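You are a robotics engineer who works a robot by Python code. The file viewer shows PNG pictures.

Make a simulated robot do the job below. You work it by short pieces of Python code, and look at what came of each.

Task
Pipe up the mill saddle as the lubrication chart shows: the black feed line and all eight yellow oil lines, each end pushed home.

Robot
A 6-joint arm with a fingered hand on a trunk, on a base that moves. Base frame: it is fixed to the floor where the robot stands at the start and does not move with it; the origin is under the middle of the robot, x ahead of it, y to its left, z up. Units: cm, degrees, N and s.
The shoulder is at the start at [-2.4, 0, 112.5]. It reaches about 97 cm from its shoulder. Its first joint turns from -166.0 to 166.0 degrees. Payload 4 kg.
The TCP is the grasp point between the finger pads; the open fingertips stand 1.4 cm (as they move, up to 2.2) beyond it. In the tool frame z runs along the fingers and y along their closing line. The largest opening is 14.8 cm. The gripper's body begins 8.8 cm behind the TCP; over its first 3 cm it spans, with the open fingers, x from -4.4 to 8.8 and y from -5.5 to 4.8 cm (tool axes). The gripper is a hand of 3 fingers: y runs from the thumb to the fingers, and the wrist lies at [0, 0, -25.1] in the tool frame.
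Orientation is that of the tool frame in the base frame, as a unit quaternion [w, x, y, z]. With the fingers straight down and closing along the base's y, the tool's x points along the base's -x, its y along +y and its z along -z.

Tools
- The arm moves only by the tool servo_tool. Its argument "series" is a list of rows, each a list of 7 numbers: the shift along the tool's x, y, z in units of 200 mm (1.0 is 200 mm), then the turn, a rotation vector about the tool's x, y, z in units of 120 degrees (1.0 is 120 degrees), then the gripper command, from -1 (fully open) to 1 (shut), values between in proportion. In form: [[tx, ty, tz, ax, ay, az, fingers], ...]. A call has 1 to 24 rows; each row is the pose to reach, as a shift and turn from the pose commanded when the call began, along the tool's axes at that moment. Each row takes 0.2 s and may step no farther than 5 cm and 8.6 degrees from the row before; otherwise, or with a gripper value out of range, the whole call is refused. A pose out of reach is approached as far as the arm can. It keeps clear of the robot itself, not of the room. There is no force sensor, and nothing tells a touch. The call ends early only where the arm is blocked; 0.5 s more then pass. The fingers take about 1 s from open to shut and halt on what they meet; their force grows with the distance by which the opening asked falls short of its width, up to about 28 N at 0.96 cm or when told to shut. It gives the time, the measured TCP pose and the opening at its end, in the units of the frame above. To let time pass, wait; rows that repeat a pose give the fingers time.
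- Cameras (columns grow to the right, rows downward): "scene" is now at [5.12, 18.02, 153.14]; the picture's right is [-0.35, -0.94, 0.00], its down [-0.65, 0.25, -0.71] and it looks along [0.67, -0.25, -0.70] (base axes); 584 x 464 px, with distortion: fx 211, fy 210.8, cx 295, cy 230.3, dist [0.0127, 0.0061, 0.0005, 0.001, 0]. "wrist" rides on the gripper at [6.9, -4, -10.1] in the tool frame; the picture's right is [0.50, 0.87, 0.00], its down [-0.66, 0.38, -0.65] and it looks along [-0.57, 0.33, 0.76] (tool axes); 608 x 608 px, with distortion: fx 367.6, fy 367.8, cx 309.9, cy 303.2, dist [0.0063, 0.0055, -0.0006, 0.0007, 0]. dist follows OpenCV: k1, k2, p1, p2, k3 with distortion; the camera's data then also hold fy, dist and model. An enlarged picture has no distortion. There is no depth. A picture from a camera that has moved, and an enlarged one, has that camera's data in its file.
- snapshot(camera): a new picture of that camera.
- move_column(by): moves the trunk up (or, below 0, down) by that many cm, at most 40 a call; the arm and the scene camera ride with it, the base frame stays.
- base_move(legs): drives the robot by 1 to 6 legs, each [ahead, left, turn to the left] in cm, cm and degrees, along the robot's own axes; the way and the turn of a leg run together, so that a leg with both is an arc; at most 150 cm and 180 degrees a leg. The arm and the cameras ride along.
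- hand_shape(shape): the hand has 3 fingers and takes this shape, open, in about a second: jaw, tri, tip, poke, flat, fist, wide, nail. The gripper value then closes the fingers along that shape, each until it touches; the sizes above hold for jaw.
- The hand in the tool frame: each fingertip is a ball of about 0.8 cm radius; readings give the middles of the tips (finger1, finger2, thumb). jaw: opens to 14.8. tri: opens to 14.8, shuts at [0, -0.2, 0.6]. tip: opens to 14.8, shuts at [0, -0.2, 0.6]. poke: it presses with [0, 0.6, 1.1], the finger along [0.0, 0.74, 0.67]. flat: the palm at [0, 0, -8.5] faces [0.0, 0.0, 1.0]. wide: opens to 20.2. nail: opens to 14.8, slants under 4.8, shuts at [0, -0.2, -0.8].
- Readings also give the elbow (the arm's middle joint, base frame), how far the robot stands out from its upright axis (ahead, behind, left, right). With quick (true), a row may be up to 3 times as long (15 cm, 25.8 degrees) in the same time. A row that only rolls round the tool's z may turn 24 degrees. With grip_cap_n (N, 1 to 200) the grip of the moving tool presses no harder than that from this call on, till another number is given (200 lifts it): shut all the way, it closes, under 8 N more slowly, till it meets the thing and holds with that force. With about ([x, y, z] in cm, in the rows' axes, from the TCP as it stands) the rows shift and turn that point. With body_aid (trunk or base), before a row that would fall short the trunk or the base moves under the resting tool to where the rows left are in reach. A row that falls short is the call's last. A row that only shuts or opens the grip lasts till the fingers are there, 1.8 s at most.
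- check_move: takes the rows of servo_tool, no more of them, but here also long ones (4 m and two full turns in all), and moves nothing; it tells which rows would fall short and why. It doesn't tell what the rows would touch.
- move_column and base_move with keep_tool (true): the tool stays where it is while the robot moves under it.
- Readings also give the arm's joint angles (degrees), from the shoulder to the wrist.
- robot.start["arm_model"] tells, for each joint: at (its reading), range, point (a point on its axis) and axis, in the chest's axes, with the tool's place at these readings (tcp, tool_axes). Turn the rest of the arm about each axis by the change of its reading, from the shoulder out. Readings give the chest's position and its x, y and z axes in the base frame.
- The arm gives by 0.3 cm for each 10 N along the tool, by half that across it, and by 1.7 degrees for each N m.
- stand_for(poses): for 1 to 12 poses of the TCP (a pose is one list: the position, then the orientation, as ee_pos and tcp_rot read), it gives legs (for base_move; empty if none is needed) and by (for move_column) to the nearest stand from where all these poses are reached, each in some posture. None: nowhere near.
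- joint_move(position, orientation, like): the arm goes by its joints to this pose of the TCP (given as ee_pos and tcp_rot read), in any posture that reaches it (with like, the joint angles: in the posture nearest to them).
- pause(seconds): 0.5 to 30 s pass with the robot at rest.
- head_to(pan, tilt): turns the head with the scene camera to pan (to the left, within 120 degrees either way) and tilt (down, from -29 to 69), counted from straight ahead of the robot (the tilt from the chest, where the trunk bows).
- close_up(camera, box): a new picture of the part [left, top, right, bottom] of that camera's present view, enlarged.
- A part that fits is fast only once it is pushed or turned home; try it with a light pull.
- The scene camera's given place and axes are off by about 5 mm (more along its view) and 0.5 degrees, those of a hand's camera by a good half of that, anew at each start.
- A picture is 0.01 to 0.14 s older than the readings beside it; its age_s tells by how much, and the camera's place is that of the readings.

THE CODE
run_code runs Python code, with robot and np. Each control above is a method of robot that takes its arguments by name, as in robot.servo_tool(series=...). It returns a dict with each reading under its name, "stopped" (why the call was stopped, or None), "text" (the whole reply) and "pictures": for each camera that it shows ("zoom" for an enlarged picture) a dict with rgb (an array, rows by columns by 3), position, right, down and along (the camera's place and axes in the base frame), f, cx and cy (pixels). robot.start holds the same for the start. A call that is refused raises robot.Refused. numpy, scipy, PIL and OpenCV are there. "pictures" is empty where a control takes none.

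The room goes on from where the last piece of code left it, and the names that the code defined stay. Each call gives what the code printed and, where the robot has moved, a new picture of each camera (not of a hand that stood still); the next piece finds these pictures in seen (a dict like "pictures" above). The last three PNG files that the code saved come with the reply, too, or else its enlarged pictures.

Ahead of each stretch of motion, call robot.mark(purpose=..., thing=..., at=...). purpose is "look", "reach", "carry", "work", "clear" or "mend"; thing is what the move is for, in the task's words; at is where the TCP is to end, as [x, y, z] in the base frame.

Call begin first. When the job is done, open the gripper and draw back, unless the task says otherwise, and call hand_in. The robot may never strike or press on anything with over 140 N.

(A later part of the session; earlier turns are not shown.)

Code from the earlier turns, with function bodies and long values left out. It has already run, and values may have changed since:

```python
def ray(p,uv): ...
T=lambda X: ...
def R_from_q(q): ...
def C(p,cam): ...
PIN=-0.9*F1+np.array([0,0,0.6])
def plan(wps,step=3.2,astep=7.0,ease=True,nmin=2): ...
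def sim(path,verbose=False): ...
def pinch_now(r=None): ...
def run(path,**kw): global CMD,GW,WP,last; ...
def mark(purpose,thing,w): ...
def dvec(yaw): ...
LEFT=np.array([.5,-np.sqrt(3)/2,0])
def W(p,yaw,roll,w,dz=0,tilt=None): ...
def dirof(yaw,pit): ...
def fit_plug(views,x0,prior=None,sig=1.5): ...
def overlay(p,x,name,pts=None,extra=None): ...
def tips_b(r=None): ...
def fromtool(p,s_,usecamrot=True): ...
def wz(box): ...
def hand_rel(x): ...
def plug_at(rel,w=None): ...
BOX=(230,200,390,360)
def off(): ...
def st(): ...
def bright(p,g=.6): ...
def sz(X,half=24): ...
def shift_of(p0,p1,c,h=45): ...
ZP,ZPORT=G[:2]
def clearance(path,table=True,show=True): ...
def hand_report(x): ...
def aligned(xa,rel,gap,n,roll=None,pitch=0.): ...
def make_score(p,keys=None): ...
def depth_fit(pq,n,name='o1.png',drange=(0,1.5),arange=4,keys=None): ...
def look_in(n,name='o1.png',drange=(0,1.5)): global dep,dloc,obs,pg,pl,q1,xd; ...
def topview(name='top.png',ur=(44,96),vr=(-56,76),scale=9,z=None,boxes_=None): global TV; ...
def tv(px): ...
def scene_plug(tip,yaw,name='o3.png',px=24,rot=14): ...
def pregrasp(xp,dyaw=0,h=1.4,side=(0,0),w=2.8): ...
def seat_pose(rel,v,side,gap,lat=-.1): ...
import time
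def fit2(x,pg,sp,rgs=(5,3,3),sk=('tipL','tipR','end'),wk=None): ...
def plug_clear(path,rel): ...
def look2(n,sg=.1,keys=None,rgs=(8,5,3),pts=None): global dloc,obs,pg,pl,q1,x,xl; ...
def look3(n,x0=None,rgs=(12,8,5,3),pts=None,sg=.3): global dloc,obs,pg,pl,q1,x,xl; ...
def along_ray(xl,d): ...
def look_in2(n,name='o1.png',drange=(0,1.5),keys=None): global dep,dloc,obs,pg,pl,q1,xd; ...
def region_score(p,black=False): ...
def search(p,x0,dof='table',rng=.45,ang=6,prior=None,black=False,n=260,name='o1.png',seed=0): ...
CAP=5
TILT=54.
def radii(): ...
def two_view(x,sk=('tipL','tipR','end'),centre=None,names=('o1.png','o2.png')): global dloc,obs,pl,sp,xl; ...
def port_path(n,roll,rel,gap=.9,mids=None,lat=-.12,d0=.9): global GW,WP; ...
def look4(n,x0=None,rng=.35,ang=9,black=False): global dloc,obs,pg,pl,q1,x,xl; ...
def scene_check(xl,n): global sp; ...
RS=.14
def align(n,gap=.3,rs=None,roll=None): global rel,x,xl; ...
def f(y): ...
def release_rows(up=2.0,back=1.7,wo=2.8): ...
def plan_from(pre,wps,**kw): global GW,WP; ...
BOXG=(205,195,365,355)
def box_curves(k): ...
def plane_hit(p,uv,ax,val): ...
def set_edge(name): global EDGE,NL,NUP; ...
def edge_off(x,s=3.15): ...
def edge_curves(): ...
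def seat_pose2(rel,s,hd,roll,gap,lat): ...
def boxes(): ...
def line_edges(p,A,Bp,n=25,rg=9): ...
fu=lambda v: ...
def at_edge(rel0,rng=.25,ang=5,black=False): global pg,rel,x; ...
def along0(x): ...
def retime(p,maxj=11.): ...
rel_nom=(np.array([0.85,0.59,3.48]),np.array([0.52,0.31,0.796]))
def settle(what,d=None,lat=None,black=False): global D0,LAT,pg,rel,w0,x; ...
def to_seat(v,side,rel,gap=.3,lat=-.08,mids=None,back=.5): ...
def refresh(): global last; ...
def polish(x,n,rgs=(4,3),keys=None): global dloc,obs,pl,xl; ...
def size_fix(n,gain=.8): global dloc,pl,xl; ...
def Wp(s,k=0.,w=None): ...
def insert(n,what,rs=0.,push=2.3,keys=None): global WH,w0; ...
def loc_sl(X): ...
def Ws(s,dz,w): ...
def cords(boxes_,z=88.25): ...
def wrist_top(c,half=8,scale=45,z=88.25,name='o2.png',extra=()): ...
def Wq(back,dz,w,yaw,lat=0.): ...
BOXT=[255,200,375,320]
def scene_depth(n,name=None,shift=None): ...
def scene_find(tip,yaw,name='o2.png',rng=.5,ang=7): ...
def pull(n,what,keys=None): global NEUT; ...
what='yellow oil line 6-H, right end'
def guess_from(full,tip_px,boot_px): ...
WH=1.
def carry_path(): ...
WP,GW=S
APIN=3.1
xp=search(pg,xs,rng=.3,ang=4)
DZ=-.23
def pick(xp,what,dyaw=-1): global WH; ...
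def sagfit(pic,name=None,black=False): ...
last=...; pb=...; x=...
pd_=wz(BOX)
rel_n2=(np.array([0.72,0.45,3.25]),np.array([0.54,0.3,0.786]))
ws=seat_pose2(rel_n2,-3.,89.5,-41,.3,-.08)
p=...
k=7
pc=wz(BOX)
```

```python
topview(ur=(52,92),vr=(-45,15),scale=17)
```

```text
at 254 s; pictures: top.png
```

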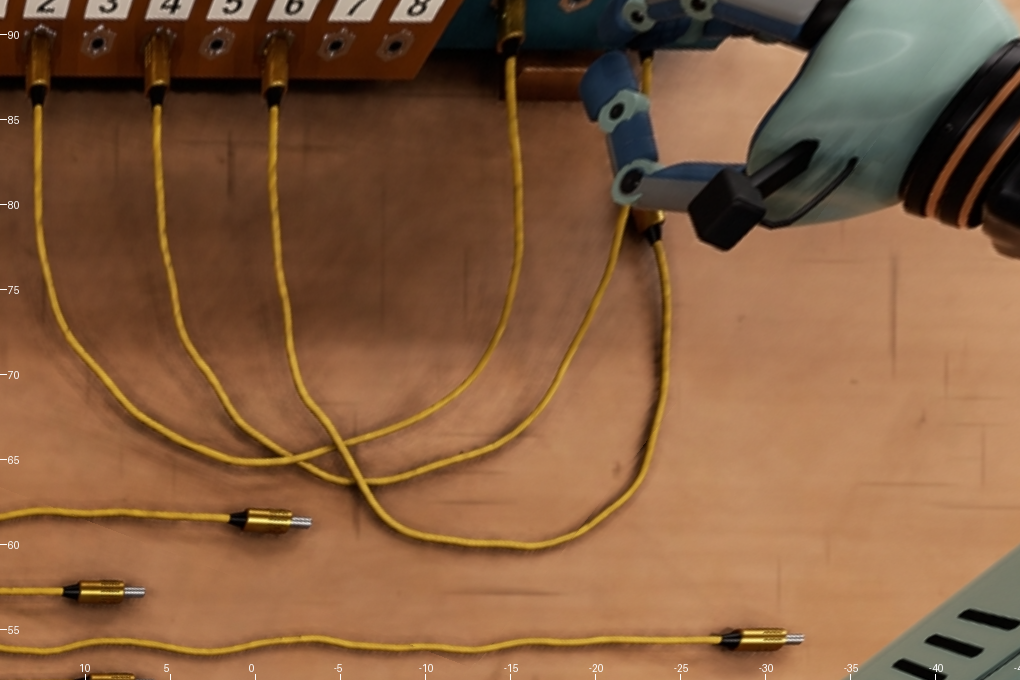

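```python
# centre line of the G line where it lies on the bench, from the head camera
sg=sz(np.array([71,-18,88.2]),11);rgb=sg['rgb'].astype(float);yel=(rgb[...,1]-rgb[...,2]>70)&(rgb[...,0]-rgb[...,1]<55)
pts=[]
for r_ in range(5,460,10):
    c_=np.where(yel[r_])[0]
    for g in np.split(c_,np.where(np.diff(c_)>3)[0]+1):
        if 6<len(g)<40: pts.append(plane_hit(sg,(g.mean(),r_),2,88.21)[:2])
pts=np.array(pts);L2c=pts[(np.abs(pts[:,1]-(-19.2-.5*(pts[:,0]-71.5)))<1.6)];print(L2c.round(2).tolist());overlay(sg,None,'o3.png')
xs=np.r_[82.3,-22.2,ZP,13,0];wg=pregrasp(xs,dyaw=-1,h=1.8,w=2.6)
p=retime(plan([np.r_[78.8,-21.5,96.5,24,55.5,-7,2.2],np.r_[79.1,-23.3,93,13,54,-1,2.6],wg],step=3.,astep=7.5),14);print(sim(p));cl=clearance(p)
mark('mend',what+': pick it up again',wg);run(p,grip_cap_n=5);time.sleep(.3)
pg=wz(BOXG);xp=search(pg,xs,rng=.6,ang=8,n=400);print((xp-xs).round(2),off().round(2))
```

```text
[[78.34, -21.52], [77.99, -21.44], [77.63, -21.37], [77.28, -21.28], [76.92, -21.21], [76.59, -21.09], [76.25, -21.0], [75.93, -20.85], [75.6, -20.73], [75.28, -20.6], [74.97, -20.45], [74.65, -20.32], [74.35, -20.16], [74.03, -20.04], [73.73, -19.89], [73.42, -19.76], [73.12, -19.62], [72.82, -19.47], [72.53, -19.31], [72.24, -19.15], [71.95, -19.0], [71.65, -18.86], [71.36, -18.72], [71.08, -18.56], [70.8, -18.41], [70.5, -18.29], [70.22, -18.16], [69.94, -18.01], [69.65, -17.88], [69.37, -17.74], [69.1, -17.58], [68.83, -17.43], [68.57, -17.25], [68.32, -17.07], [68.07, -16.86], [67.83, -16.67], [67.59, -16.45], [67.36, -16.22], [67.13, -15.98], [66.91, -15.75], [66.69, -15.49], [66.49, -15.21]]
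{'n': 9, 'err': np.float64(0.0), 'maxstep': np.float64(4.3), 'j6': (-65, -47), 'j4': 101, 'end': array([ 44.,  43.,   0., 101., -80., -47.,  99.])}
clear {'table': (1.47, 'f2', 8)}
t 255.9 pinch [ 79.16 -22.91  90.57] err [-0.12 -0.01  0.14] rot [ 0.12  0.07 -0.13] w 2.53 [[1.75, 1.01, 0.57], [-1.79, 0.95, 0.61], [-0.02, -2.06, 0.6]] q [44.3, 43.3, 0.0, 101.3, -79.7, -47.2, 98.8]
plug [ 81.99 -22.09  88.63  15.73   0.  ] score 0.96 0.97 res 0.83
[-0.31  0.11  0.    2.73  0.  ] [-0.09 -0.04  0.14]
at 256 s; pictures: scene, wrist, o3.png, o1.png
```

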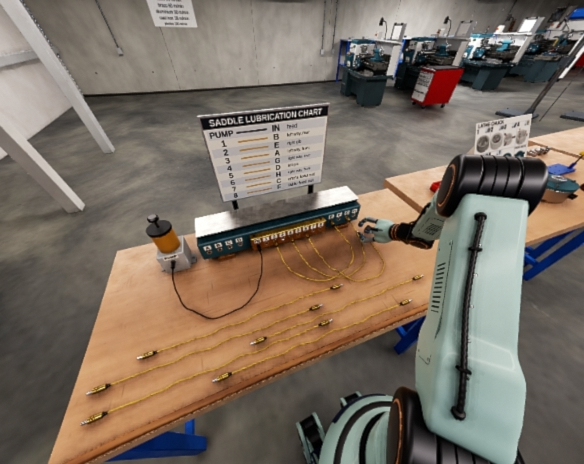

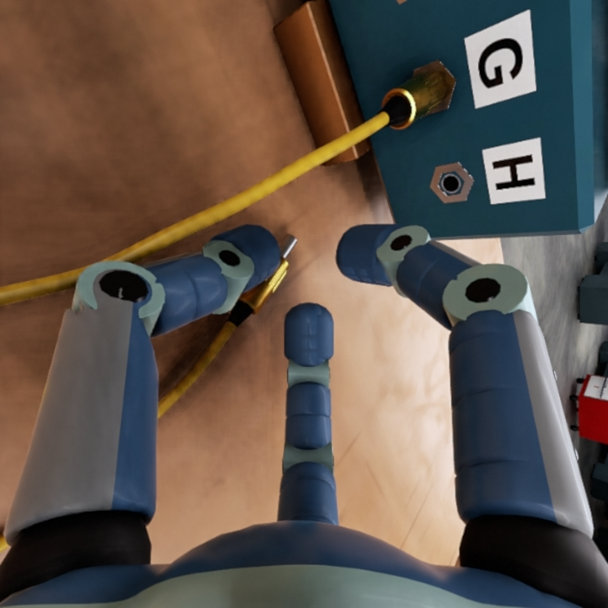

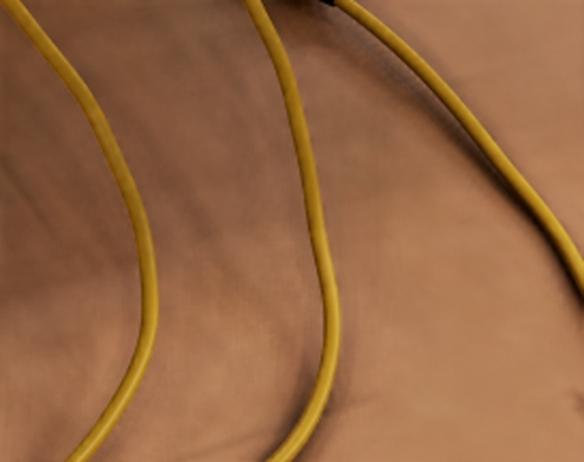

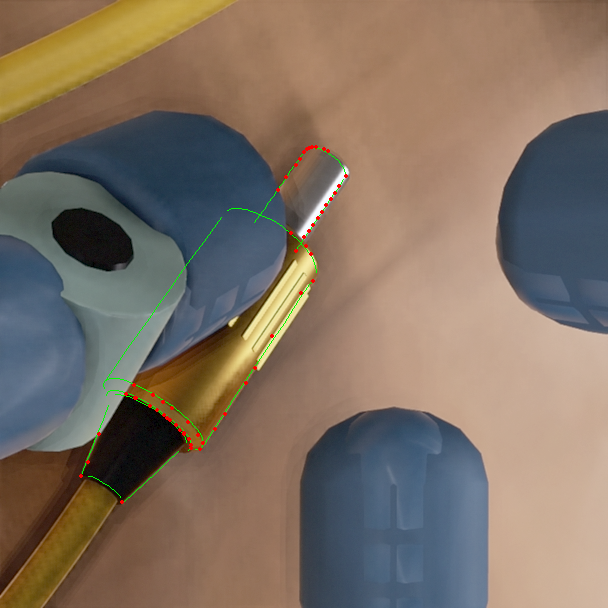

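```python
full=C(fromtool(seen['wrist'],last),'w');cam=T(sg['position'])
W_=[(2,295),(40,287),(80,274),(130,256),(170,236),(220,212),(270,184),(320,156),(360,134)]
rays=[[T(a) for a in ray(full,uv)] for uv in W_]
P3=np.c_[L2c,np.full(len(L2c),88.21)];P3=np.vstack([np.array([[80,-21.9,88.21],[85,-22.3,88.21]])[::-1],P3]);S_=np.vstack([np.linspace(a,b,12) for a,b in zip(P3,P3[1:])]);D_=(S_-cam)/np.linalg.norm(S_-cam,axis=1)[:,None]
for o,d in rays:
    n=np.cross(D_,d);dist=np.abs(n@(o-cam))/np.linalg.norm(n,axis=1);j=np.argmin(dist);t=np.linalg.lstsq(np.c_[d,-D_[j]],cam-o,rcond=None)[0];print((o+d*t[0]).round(2),dist[j].round(2))
```

```text
[ 72.33 -18.05  91.09] 0.0
[ 72.95 -18.27  91.25] 0.0
[ 73.68 -18.4   91.66] 0.0
[ 74.76 -18.6   91.88] 0.0
[ 75.77 -18.65  92.15] 0.04
[ 77.18 -18.75  92.46] 0.01
[ 79.11 -18.85  92.45] 0.16
[ 81.26 -18.92  92.7 ] 0.01
[ 80.82 -18.57  94.74] 1.18
at 256 s; pictures: none, as the robot has not moved
```

```python
DZ=-.2;APIN=3.15
if pick(xp,what):
    a=np.r_[WP,WH];hd=a[3]
    def Wl(u,v,z,yaw): return np.r_[u,v,z,yaw,TILT,0,WH]
    wh=Wl(69.3,-17.7,91.0,6)
    p=plan([Wl(a[0]-.5,a[1]-.5,90.6,hd),Wl(75.5,-22.8,92.2,hd-1),Wl(71.,-19.6,92.,9),wh],step=2.,astep=5);p[:,6]=WH;print(sim(p));clearance(p)
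    mark('carry',what,wh);run(p,grip_cap_n=5);time.sleep(.3);print(radii())
    pg=wz(BOX);x=sagfit(pg,'o1.png');sg=sz(np.array([69.5,-17.7,89]),11);overlay(sg,None,'o2.png')
```

```text
t 257.8 pinch [ 78.94 -22.88  88.65] err [-0.07  0.05  0.26] rot [ 0.31 -0.05 -0.13] w 1.86 [[0.93, 0.49, 0.23], [-1.25, 0.83, 0.42], [-0.03, -1.27, 0.41]] q [45.0, 46.4, 0.0, 99.2, -81.8, -49.3, 97.5]
radii [1.05 1.5  1.27]
{'n': 9, 'err': np.float64(0.0), 'maxstep': np.float64(5.1), 'j6': (-51, -49), 'j4': 126, 'end': array([ 47.,  34.,   0., 126., -64., -51.,  79.])}
clear {'table': (0.26, 'f2', 0)}
t 259.9 pinch [ 69.4  -18.02  90.98] err [ 0.1  -0.32 -0.02] rot [-0.    0.25  0.22] w 1.61 [[0.96, 0.6, 0.42], [-1.2, 0.76, 0.48], [0.03, -1.4, 0.46]] q [47.4, 33.9, 0.0, 126.3, -64.7, -51.0, 79.5]
[1.13 1.42 1.4 ]
plug [ 72.58 -17.58  90.79   7.09   0.47] score 1.04 1.02 res 0.58
centred: f1 [ 2.15 -0.06  1.98] | f2 [ 3.19 -1.26  0.51] | th [3.17 1.23 0.51] rel tilt 53.3 rel yaw 0.9
at 260 s; pictures: scene, wrist, o1.png, o2.png
```

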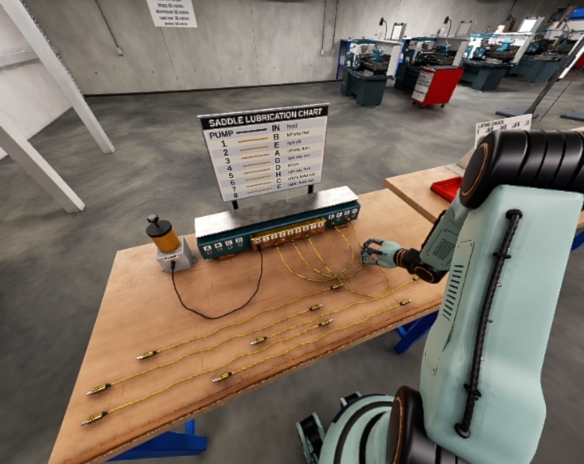

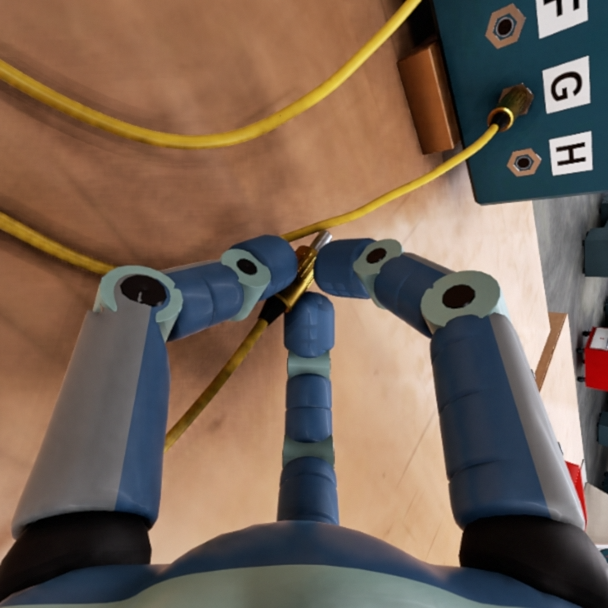

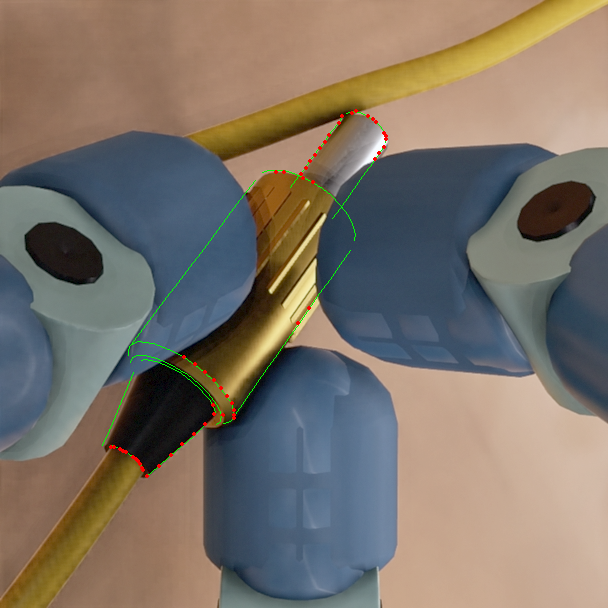

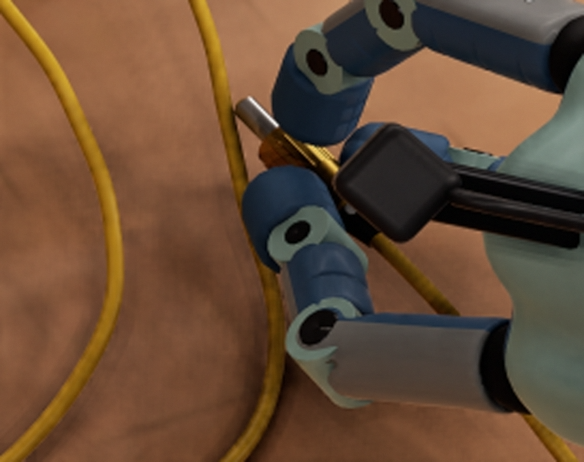

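```python
def tri_curve(pa,A_,pb,B_):
    """points of picture pa against a polyline of picture pb"""
    Bp=np.vstack([np.linspace(a,b,40) for a,b in zip(np.array(B_,float),np.array(B_[1:],float))]);rb=[[T(a) for a in ray(pb,uv)] for uv in Bp];cam=rb[0][0];D_=np.array([r[1] for r in rb]);out=[]
    for uv in A_:
        o,d=[T(a) for a in ray(pa,uv)];n=np.cross(D_,d);dist=np.abs(n@(o-cam))/np.linalg.norm(n,axis=1);j=np.argmin(dist);t=np.linalg.lstsq(np.c_[d,-D_[j]],cam-o,rcond=None)[0];out.append(np.r_[o+d*t[0],dist[j]])
    return np.array(out)
SB=[(200,0),(212,50),(222,100),(238,170),(250,215),(262,260),(273,300),(274,340),(270,380),(255,425),(230,458)]
print(tri_curve(pg,[(205,144),(280,122),(360,95),(440,70),(520,35)],sg,SB).round(2))
full=C(fromtool(seen['wrist'],last),'w');print(tri_curve(full,[(100,268),(70,256),(40,240)],sg,SB).round(2))
print([plane_hit(full,uv,2,88.21).round(2) for uv in[(100,268),(70,256),(40,240)]]);print([plane_hit(sg,uv,2,88.21).round(2) for uv in SB[5:]])
print('pinch axis point',(x[:3]-3.2*dirof(*x[3:])).round(2))
```

```text
[[ 71.08 -16.7   90.04   0.  ]
 [ 72.12 -17.14  90.05   0.01]
 [ 73.14 -17.49  90.31   0.01]
 [ 74.22 -17.9   90.58   0.01]
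 [ 75.12 -18.05  91.14   0.  ]]
[[ 65.29 -13.63  88.82   0.06]
 [ 64.48 -12.57  91.42   0.  ]
 [ 63.96 -11.84  93.54   0.  ]]
[array([ 65.41, -13.74,  88.21]), array([ 65.  , -12.95,  88.21]), array([ 64.72, -12.15,  88.21])]
[array([ 69.78, -16.94,  88.21]), array([ 68.64, -16.49,  88.21]), array([ 67.61, -15.82,  88.21]), array([ 66.64, -15.06,  88.21]), array([ 65.67, -13.99,  88.21]), array([ 65.08, -12.91,  88.21])]
pinch axis point [ 69.45 -18.01  90.69]
at 260 s; pictures: none, as the robot has not moved
```

```python
overlay(sg,x,'o3.png');rel=hand_rel(x)
wh=Wl(68.05,-15.95,89.85,-6);p=plan([Wl(68.5,-16.6,90.7,-2),wh],step=1.3,astep=5);p[:,6]=WH
run(p);time.sleep(.2);pg=wz(BOX);x=sagfit(pg,'o1.png');sg=sz(np.array([68,-16,89]),9);overlay(sg,x,'o2.png');print('pinch axis point',(x[:3]-3.2*dirof(*x[3:])).round(2))
```

```text
t 261.2 pinch [ 68.1  -16.1   89.68] err [ 0.05 -0.15 -0.17] rot [0.17 0.07 0.04] w 1.61 [[0.96, 0.6, 0.42], [-1.2, 0.76, 0.48], [0.03, -1.4, 0.46]] q [42.0, 32.8, 0.0, 135.3, -41.6, -52.2, 69.9]
plug [ 71.31 -16.2   89.23  -1.71  -3.85] score 0.93 0.94 res 0.53
centred: f1 [ 2.26 -0.11  1.99] | f2 [ 3.25 -1.26  0.44] | th [3.09 1.22 0.44] rel tilt 57.8 rel yaw 4.2
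pinch axis point [ 68.11 -16.1   89.46]
at 261 s; pictures: scene, wrist, o3.png, o1.png, o2.png
```

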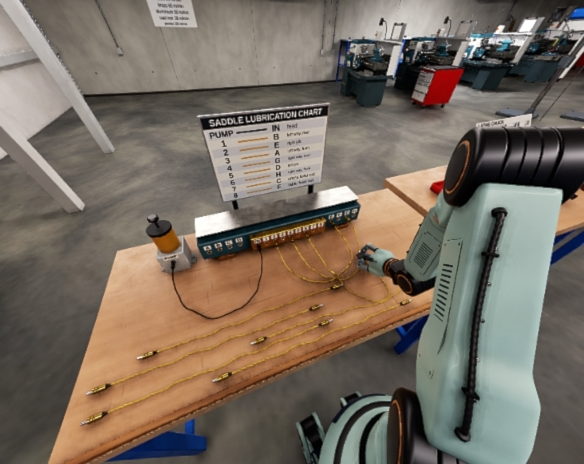

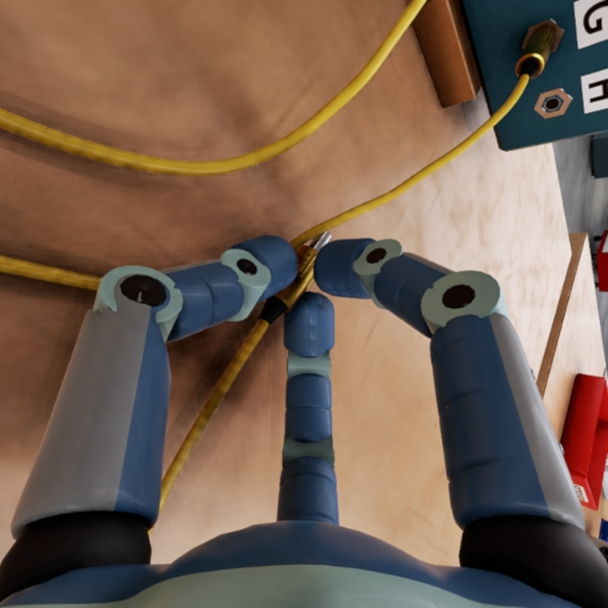

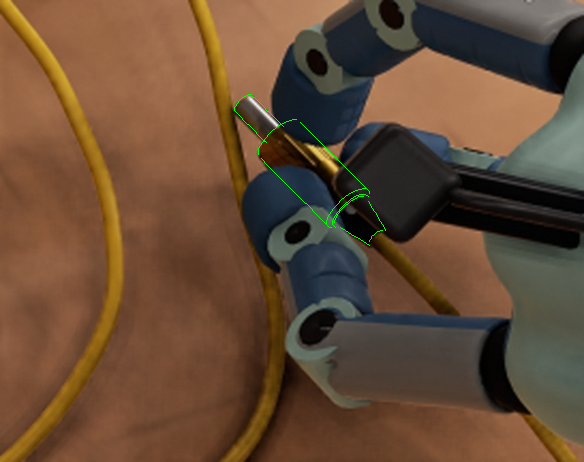

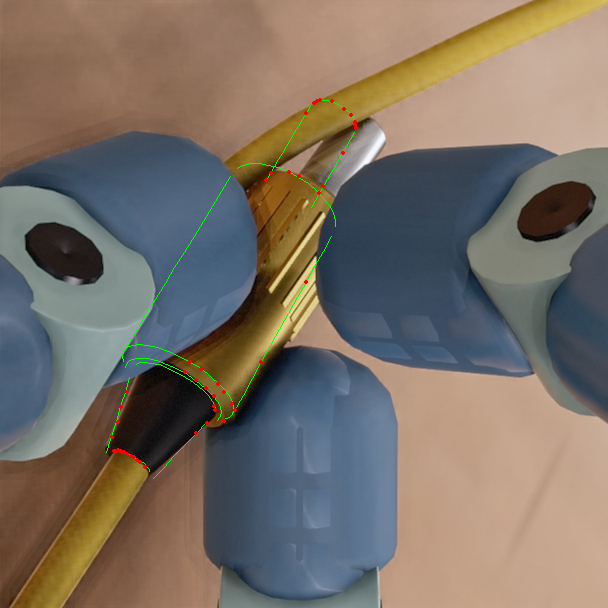

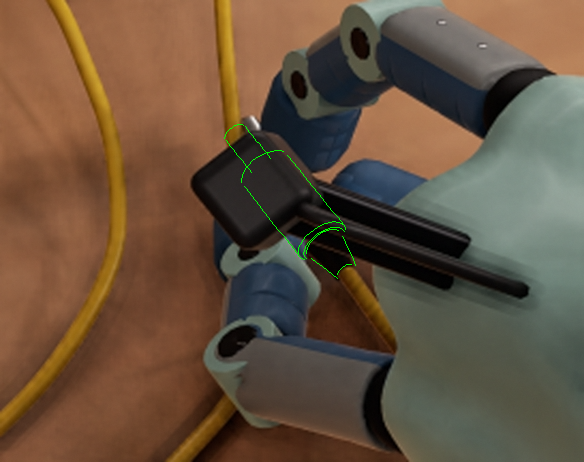

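```python
SB=[(222,0),(226,60),(232,130),(238,200),(245,280),(240,380),(225,408),(200,436),(175,460)]
print(tri_curve(pg,[(240,166),(290,137),(340,108),(400,78),(470,45)],sg,SB).round(2))
full=C(fromtool(seen['wrist'],last),'w')
print([plane_hit(full,uv,2,88.21).round(2) for uv in[(100,284),(50,275),(5,266)]]);print([plane_hit(sg,uv,2,88.21).round(2) for uv in [SB[i] for i in(0,1,2,6,7,8)]])
x=plug_at(rel);print(x.round(2),tips_b().round(2))
xp=x;wrist_top((68,-15),half=6,scale=55)
```

```text
[[ 76.43 -22.32  78.64   0.02]
 [ 73.09 -18.26  85.65   0.  ]
 [ 71.43 -16.22  89.22   0.  ]
 [ 71.48 -15.91  90.3    0.  ]
 [ 71.95 -15.99  90.95   0.  ]]
[array([ 64.54, -11.19,  88.21]), array([ 64.  , -10.08,  88.21]), array([63.6 , -9.21, 88.21])]
[array([ 75.82, -19.06,  88.21]), array([ 74.04, -18.02,  88.21]), array([ 72.02, -16.87,  88.21]), array([ 64.98, -12.05,  88.21]), array([ 64.53, -11.09,  88.21]), array([ 64.17, -10.19,  88.21])]
[ 71.35 -16.48  89.49  -5.09   0.63] [[ 69.18 -16.25  91.39]
 [ 68.05 -17.36  89.9 ]
 [ 68.28 -14.88  89.91]]
at 261 s; pictures: o2.png
```

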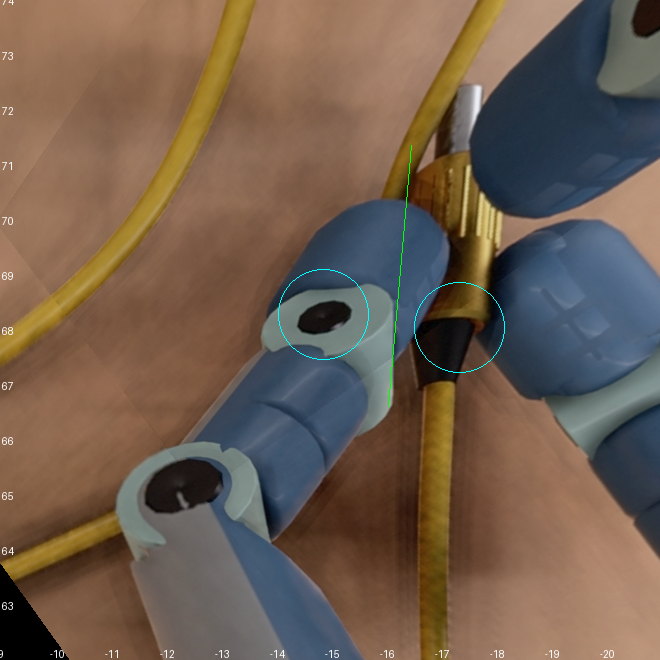

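```python
mark('mend',what+': free the cord',Wl(68.6,-18.,91.,-6))
p=plan([Wl(68.6,-18.,91.,-6)],step=1.3);p[:,6]=WH;run(p);time.sleep(.2)
def yellow_rows(pic,z=88.21,step=10,wmin=6,wmax=45,thr=62):
    rgb=pic['rgb'].astype(float);yel=(rgb[...,1]-rgb[...,2]>thr)&(rgb[...,0]-rgb[...,1]<55);pts=[]
    for r_ in range(5,rgb.shape[0],step):
        c_=np.where(yel[r_])[0]
        for g in np.split(c_,np.where(np.diff(c_)>3)[0]+1):
            if wmin<len(g)<wmax: pts.append(plane_hit(pic,(g.mean(),r_),2,z)[:2])
    return np.array(pts)
sg=sz(np.array([67,-14.5,88.2]),9);overlay(sg,plug_at(rel),'o2.png');pts=yellow_rows(sg,step=14)
print(pts[np.abs(pts[:,1]+15+.75*(pts[:,0]-67))<1.8].round(2).tolist())
xp=plug_at(rel);wrist_top((67,-15),half=6,scale=55,name='o3.png')
```

```text
t 262.1 pinch [ 68.61 -18.01  90.95] err [ 0.01 -0.01 -0.05] rot [0.12 0.08 0.14] w 1.55 [[0.96, 0.6, 0.42], [-1.27, 0.75, 0.49], [0.03, -1.4, 0.46]] q [43.9, 31.7, 0.0, 132.6, -45.8, -49.7, 73.8]
[[73.38, -18.81], [72.97, -18.58], [72.18, -18.08], [71.79, -17.85], [65.63, -12.7], [65.4, -12.2]]
at 262 s; pictures: scene, wrist, o2.png, o3.png
```

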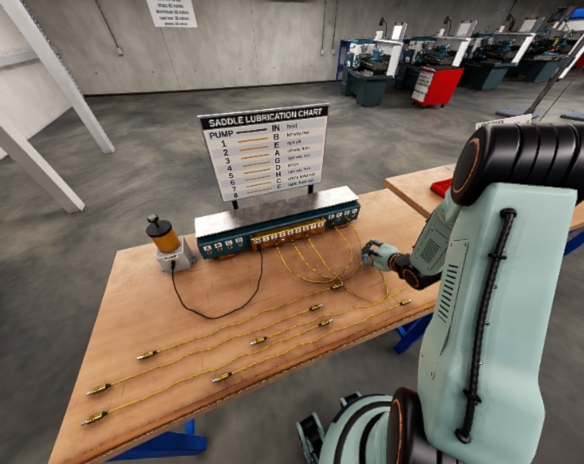

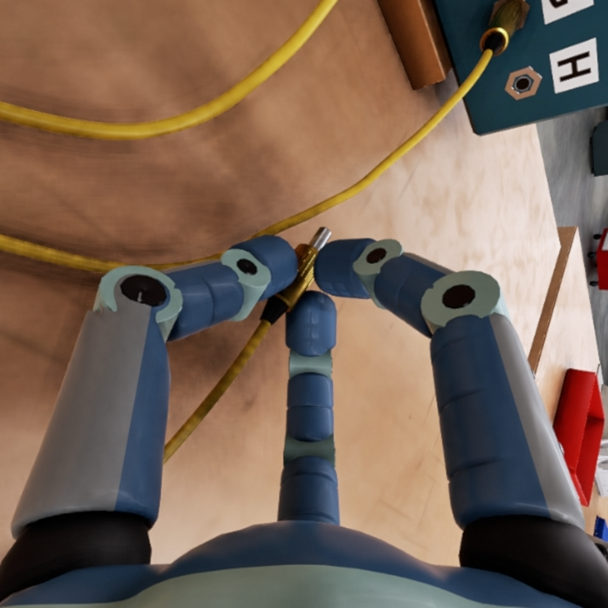

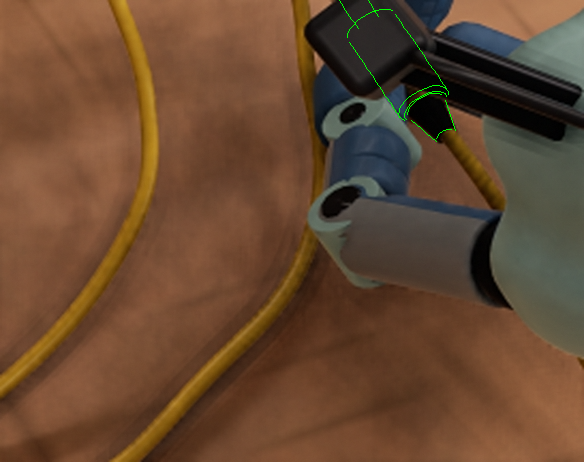

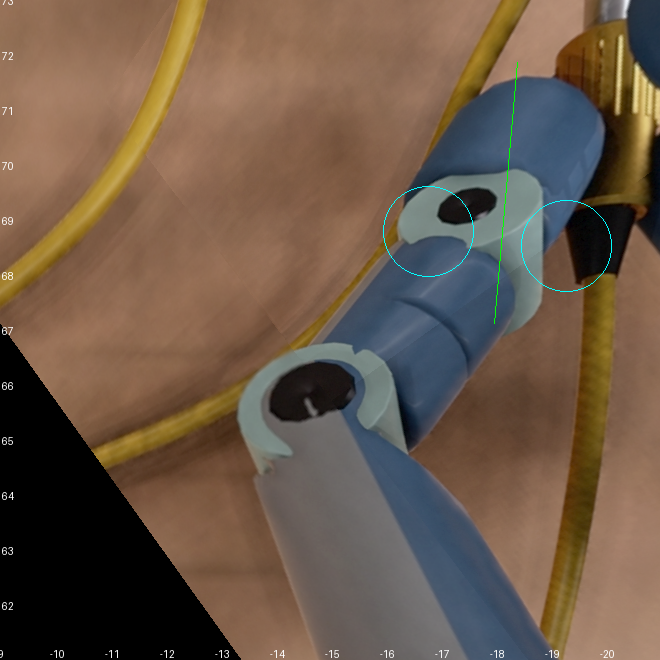

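```python
S3=np.array([plane_hit(sg,uv,2,88.21)[:2] for uv in[(308,90),(318,160),(312,235),(297,272),(270,310),(220,360)]]);print(S3.round(2).tolist())
vc=np.interp(67.3,S3[::-1,0],S3[::-1,1]);print('cord v at u=67.3',vc)
vc=.5*vc+.5*-15.1;cu,cv=67.43,vc-.04+.05
p=plan([Wl(67.4,-17.2,91.1,-12),Wl(cu,cv,90.7,-19),Wl(cu,cv,89.55,-19)],step=1.3,astep=5);p[:,6]=WH
mark('work',what+': settle plug in the grip',Wl(cu,cv,88.45,-19));run(p,grip_cap_n=5);time.sleep(.2)
pg=wz(BOX);overlay(bright(pg),plug_at(rel),'o1.png');xp=plug_at(rel);wrist_top((67,-15),half=6,scale=55,name='o3.png')
```

```text
[[70.96, -17.42], [69.02, -16.41], [67.16, -14.99], [66.37, -14.05], [65.67, -12.84], [64.89, -10.99]]
cord v at u=67.3 -15.099382705487386
t 263.8 pinch [ 67.48 -15.24  89.5 ] err [ 0.05 -0.15 -0.05] rot [-0.01  0.07 -0.19] w 1.07 [[0.93, 0.5, 0.53], [-0.99, 0.59, 0.58], [0.01, -1.16, 0.55]] q [33.9, 31.5, 0.0, 140.6, -17.9, -53.6, 65.5]
at 264 s; pictures: scene, wrist, o1.png, o3.png
```

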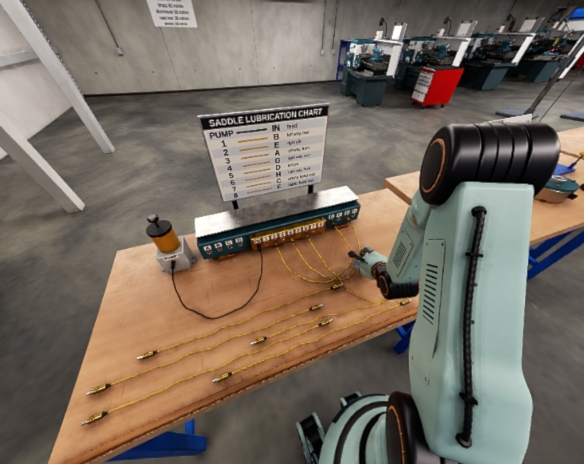

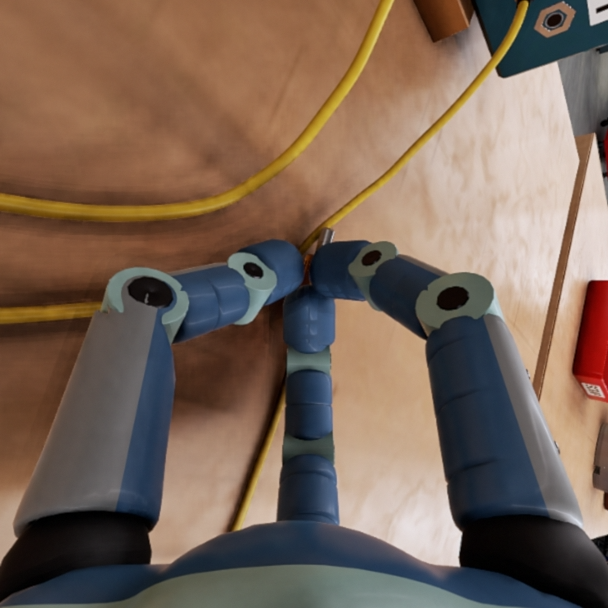

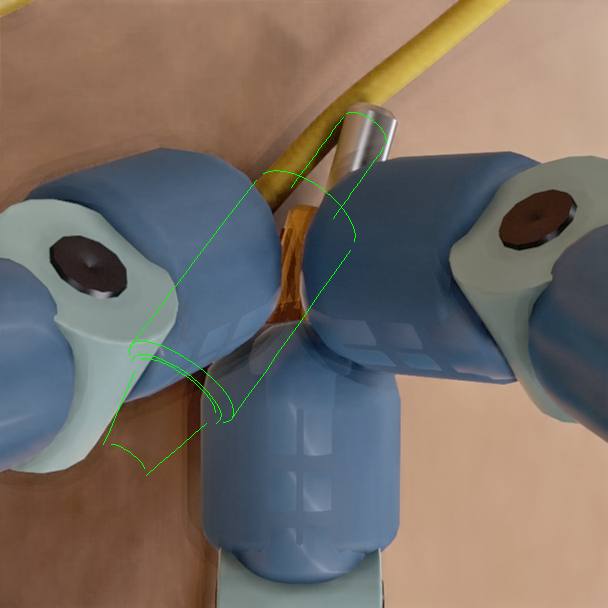

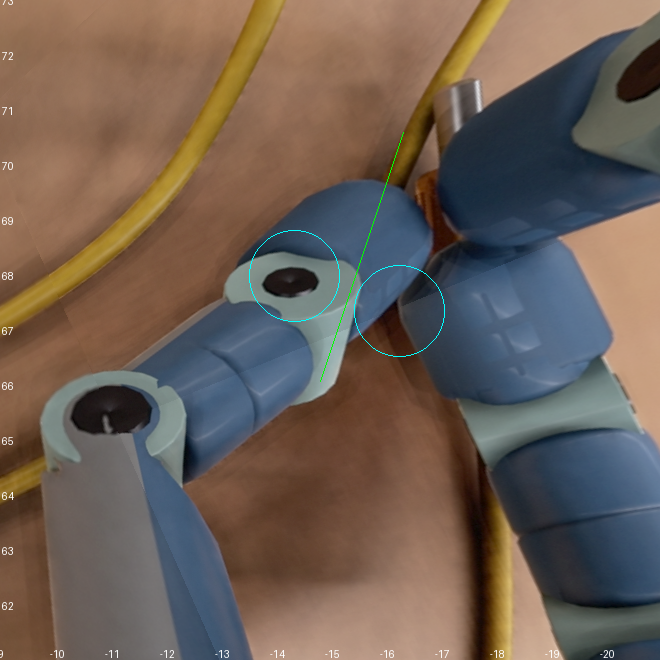

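```python
wg=np.r_[66.9,-17.2,90.5,2,TILT,0,2.3];a=np.r_[WP,GW];a[2]+=1.2;a[6]=1.4
p=retime(plan([a,wg],step=1.5,astep=6),13);mark('mend',what+': pick it up again',wg);run(p,grip_cap_n=5);time.sleep(.3)
pg=wz(BOXG);xp=search(pg,np.r_[71,-17,ZP,3,0],rng=.8,ang=9,n=600);wrist_top((68,-16),half=6,scale=55,name='o3.png');sg=sz(np.array([68,-16,88.2]),9);overlay(sg,xp,'o2.png')
```

```text
t 265.5 pinch [ 66.84 -17.18  90.48] err [-0.06  0.02 -0.02] rot [ 0.09 -0.07 -0.01] w 2.31 [[1.64, 0.87, 0.59], [-1.74, 1.01, 0.66], [-0.02, -1.94, 0.58]] q [48.0, 33.0, 0.0, 132.1, -57.9, -52.9, 74.1]
plug [ 70.88 -16.66  88.63   8.08   0.  ] score 0.8 0.79 res 0.67
at 265 s; pictures: scene, wrist, o1.png, o3.png, o2.png
```

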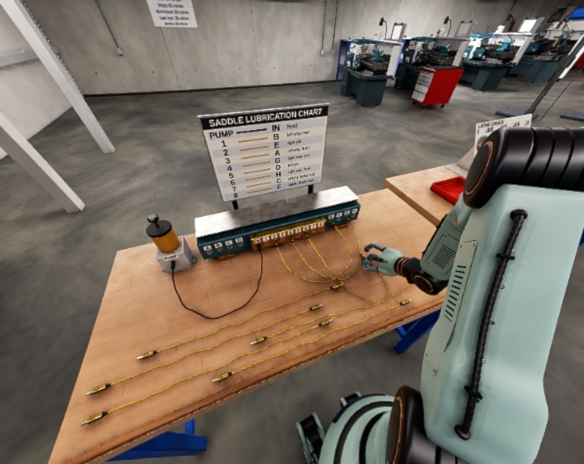

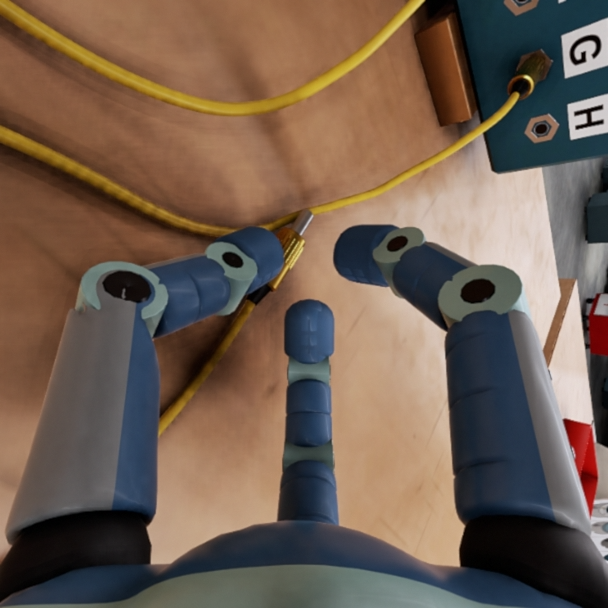

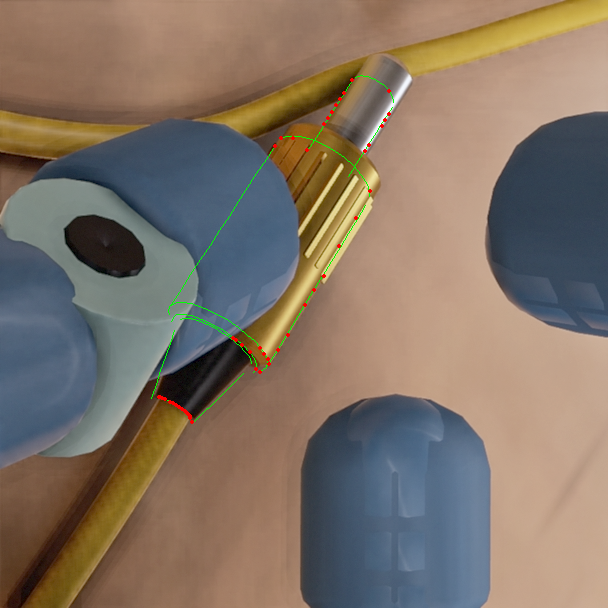

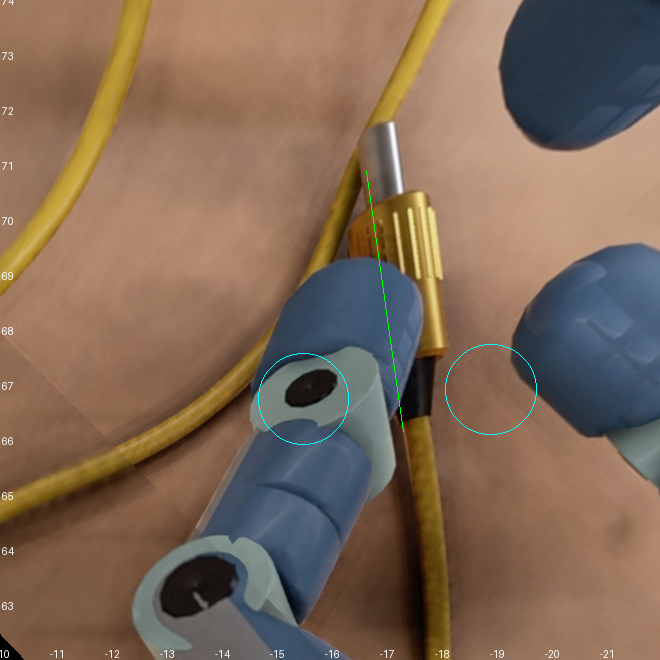

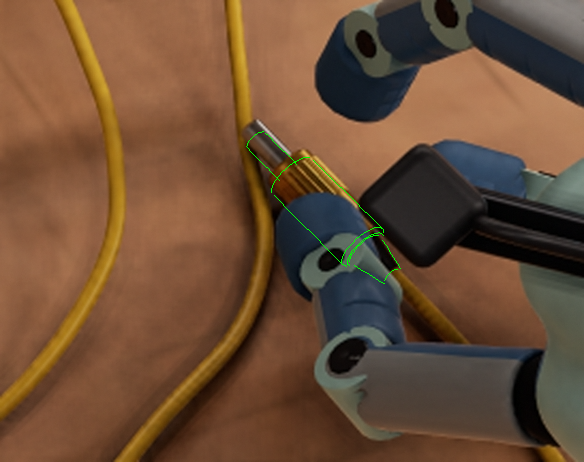

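```python
pw={'end':[(368,58),(390,55),(409,72)],'tipL':[(408,86),(373,145)],'tipR':[(352,73),(326,120)],'front':[(292,127),(325,126),(358,145),(379,175)],'bodyL':[(370,203),(322,283),(275,358)],'bootL':[(245,372),(198,414)],'cord':[(161,398),(178,403),(191,418)]}
xf,sd,res=fit_plug([(pg,pw)],xp);print('free',xf.round(2),np.abs(res).mean().round(2))
xp,sd,res=fit_plug([(pg,pw)],xp,lambda y:[(y[2]-3.8*np.sin(np.radians(y[4]))-ZP)/.01]);print('rear on bench',xp.round(2),np.abs(res).mean().round(2))
full=C(fromtool(seen['wrist'],last),'w');CG=np.array([plane_hit(full,uv,2,88.21)[:2] for uv in[(175,221),(215,231),(275,224),(298,214),(325,207)]]);print(CG.round(2).tolist())
print([plane_hit(sg,uv,2,88.21)[:2].round(2).tolist() for uv in[(255,300),(265,250),(263,210),(252,160),(243,110)]])
hd=xp[3]-1;o=off()*np.array([.5,.5,.3]);WH=1.
p=np.array([Ws(3.85,.9,2.3),Ws(3.85,.2,2.2),Ws(3.6,0,2.2),Ws(3.15,-.08,2.2),Ws(3.15,-.2,1.),Ws(3.15,-.2,1.)]);p[1:4,6]=2.3
mark('reach',what,p[-1]);run(p,grip_cap_n=5);print(radii());time.sleep(.2);pg=wz(BOX);x=sagfit(pg,'o1.png')
```

```text
free [ 70.71 -16.27  89.32  10.26   4.08] 1.06
rear on bench [ 70.87 -16.35  89.17  13.09   8.15] 1.34
[[66.14, -13.07], [67.14, -14.33], [69.67, -15.98], [71.06, -16.5], [72.76, -17.36]]
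[[66.97, -14.18], [68.14, -15.24], [69.19, -15.88], [70.6, -16.51], [72.04, -17.2]]
Traceback (most recent call last):
  File "code211", line 9, in <module>
    mark('reach',what,p[-1]);run(p,grip_cap_n=5);print(radii());time.sleep(.2);pg=wz(BOX);x=sagfit(pg,'o1.png')
                             ~~~^^^^^^^^^^^^^^^^
  File "code24", line 40, in run
    last=robot.servo_tool(series=rows_of(ch),**kw)
Refused: row 1 steps farther than a row can; nothing moved
at 265 s; pictures: scene, wrist
```

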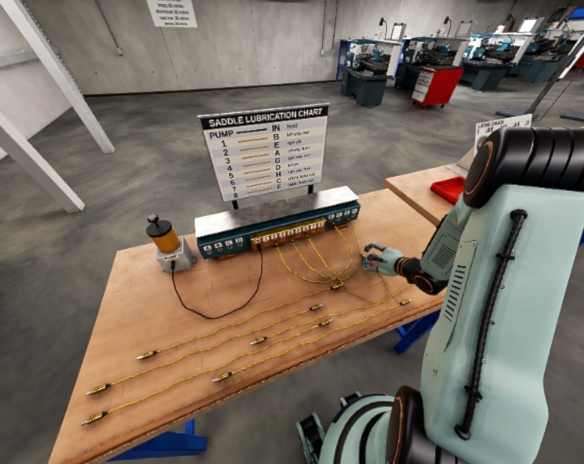

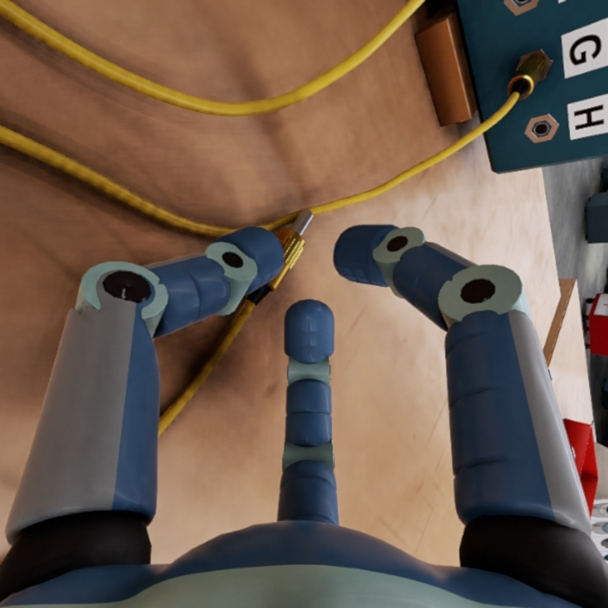

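```python
import inspect,time
from PIL import Image
s=robot.snapshot(camera='scene')['pictures']['scene'];w=robot.snapshot(camera='wrist')['pictures']['wrist']
Image.fromarray(s['rgb']).resize((1168,928),Image.LANCZOS).save('a.png');Image.fromarray(w['rgb']).resize((1000,1000),Image.LANCZOS).save('b.png')
```

```text
at 265 s; pictures: a.png, b.png
```

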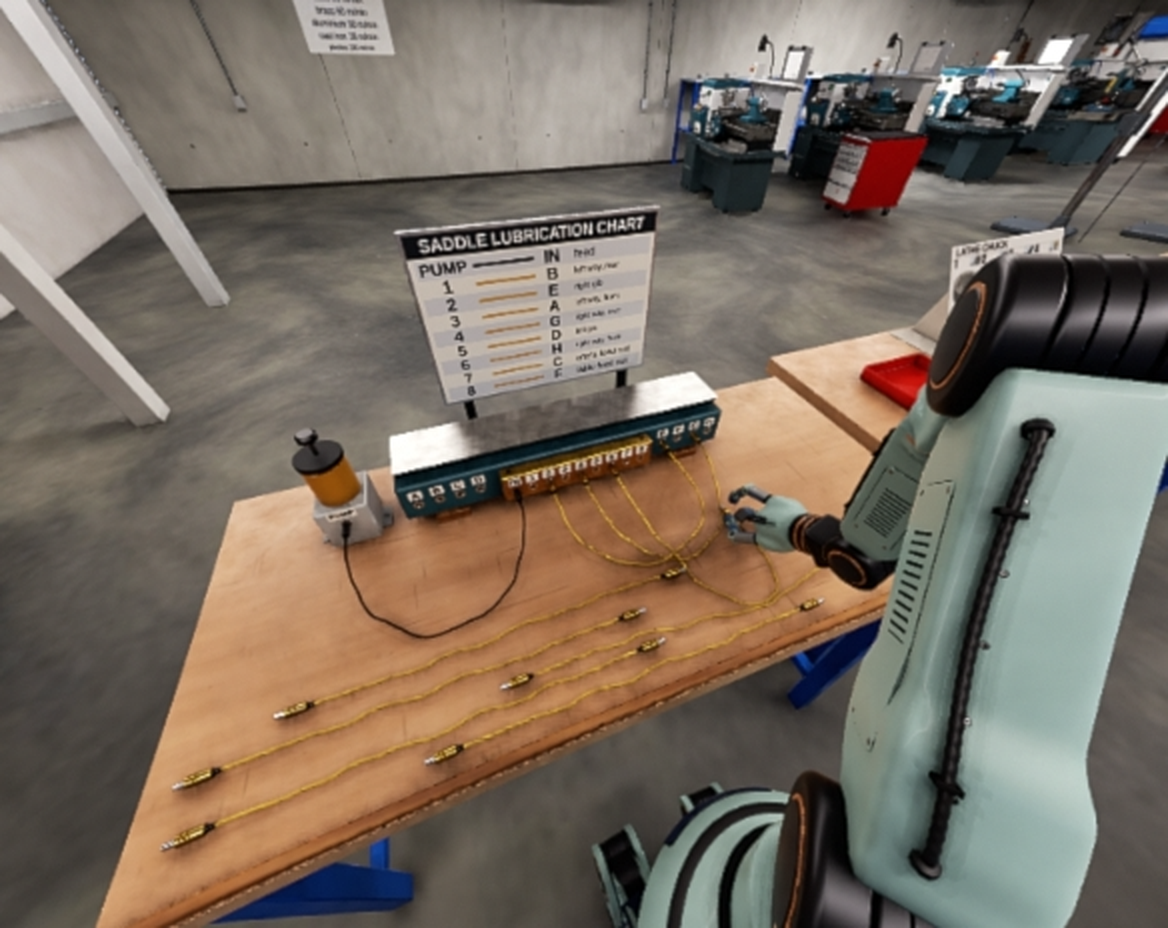

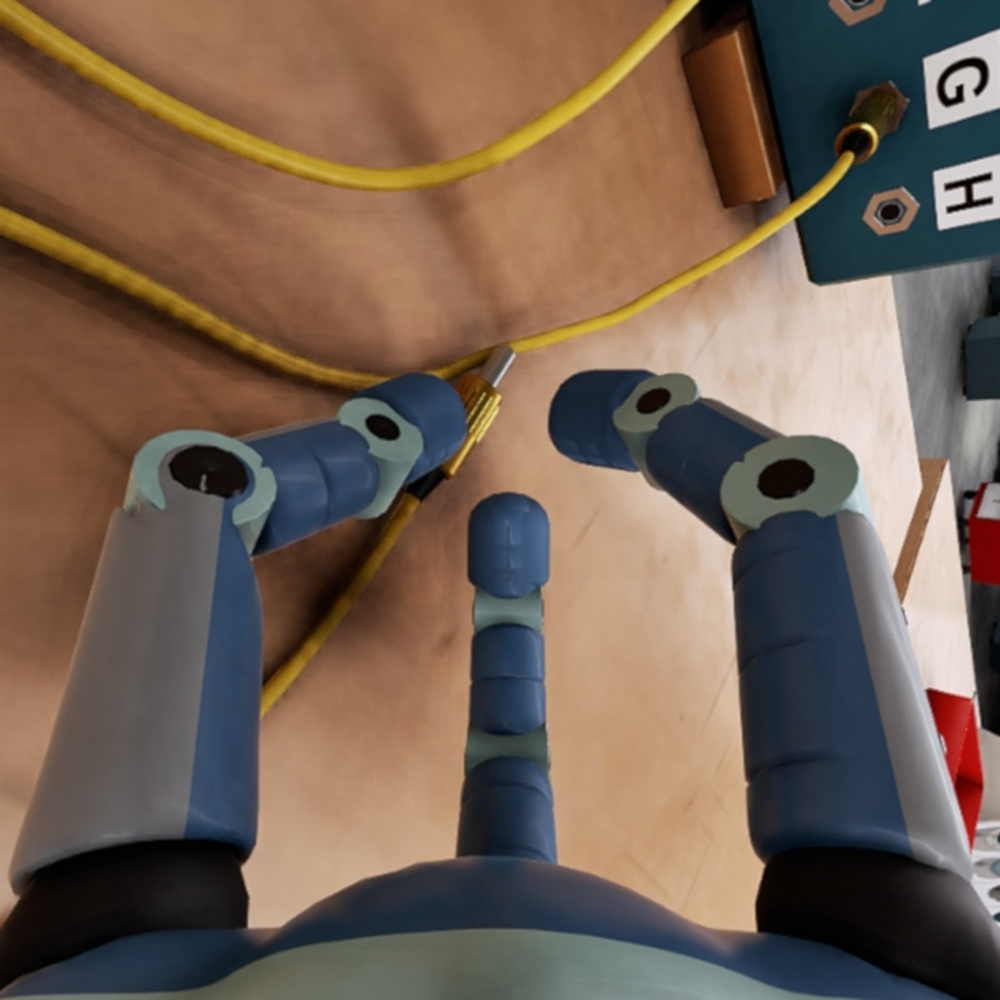

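```python
print('PIN',PIN,'LEFT',LEFT,'TILT',TILT,'WH',WH,'CAP',CAP,'APIN',APIN,'DZ',DZ,'RS',RS,BOX,BOXG,BOXT)
print(last['text'])
print(tips_b())
wrist_top((68,-17),half=7,scale=60,name='o2.png')
```

```text
PIN [-0.766 -0.443  0.55 ] LEFT [ 0.5   -0.866  0.   ] TILT 54.0 WH 1.0 CAP 5 APIN 3.15 DZ -0.2 RS 0.14 (230, 200, 390, 360) (205, 195, 365, 355) [255, 200, 375, 320]
t: 265.5
ee_pos: [56.31, -40.02, 91.52]
tcp_rot: [0.188, 0.887, 0.085, 0.414]
width: 2.31
shape: tip
fingertips: [[1.64, 0.87, 0.59], [-1.74, 1.01, 0.66], [-0.02, -1.94, 0.58]]
joint angles: [48.0, 33.0, 0.0, 132.1, -57.9, -52.9, 74.1]
elbow: [36.82, -23.33, 139.17]
joints allow a turn about the tool's z of: [90.0, -240.0]
trunk travel left (down, up): [-27.5, 4.2]
robot x, y, heading: [26.95, -1.12, -21.0]
stands out: [44.0, 27.8, 35.7, 32.0]
chest position: [21.97, 1.1, 112.92]
chest axes: [[0.925, -0.3561, -0.1322], [0.3593, 0.9332, 0.0001], [0.1234, -0.0476, 0.9912]]
head pan, tilt: [-20.7, 44.4]
[[ 68.475 -17.063  92.676]
 [ 66.919 -18.926  90.319]
 [ 66.744 -15.515  90.383]]
at 265 s; pictures: o2.png
```

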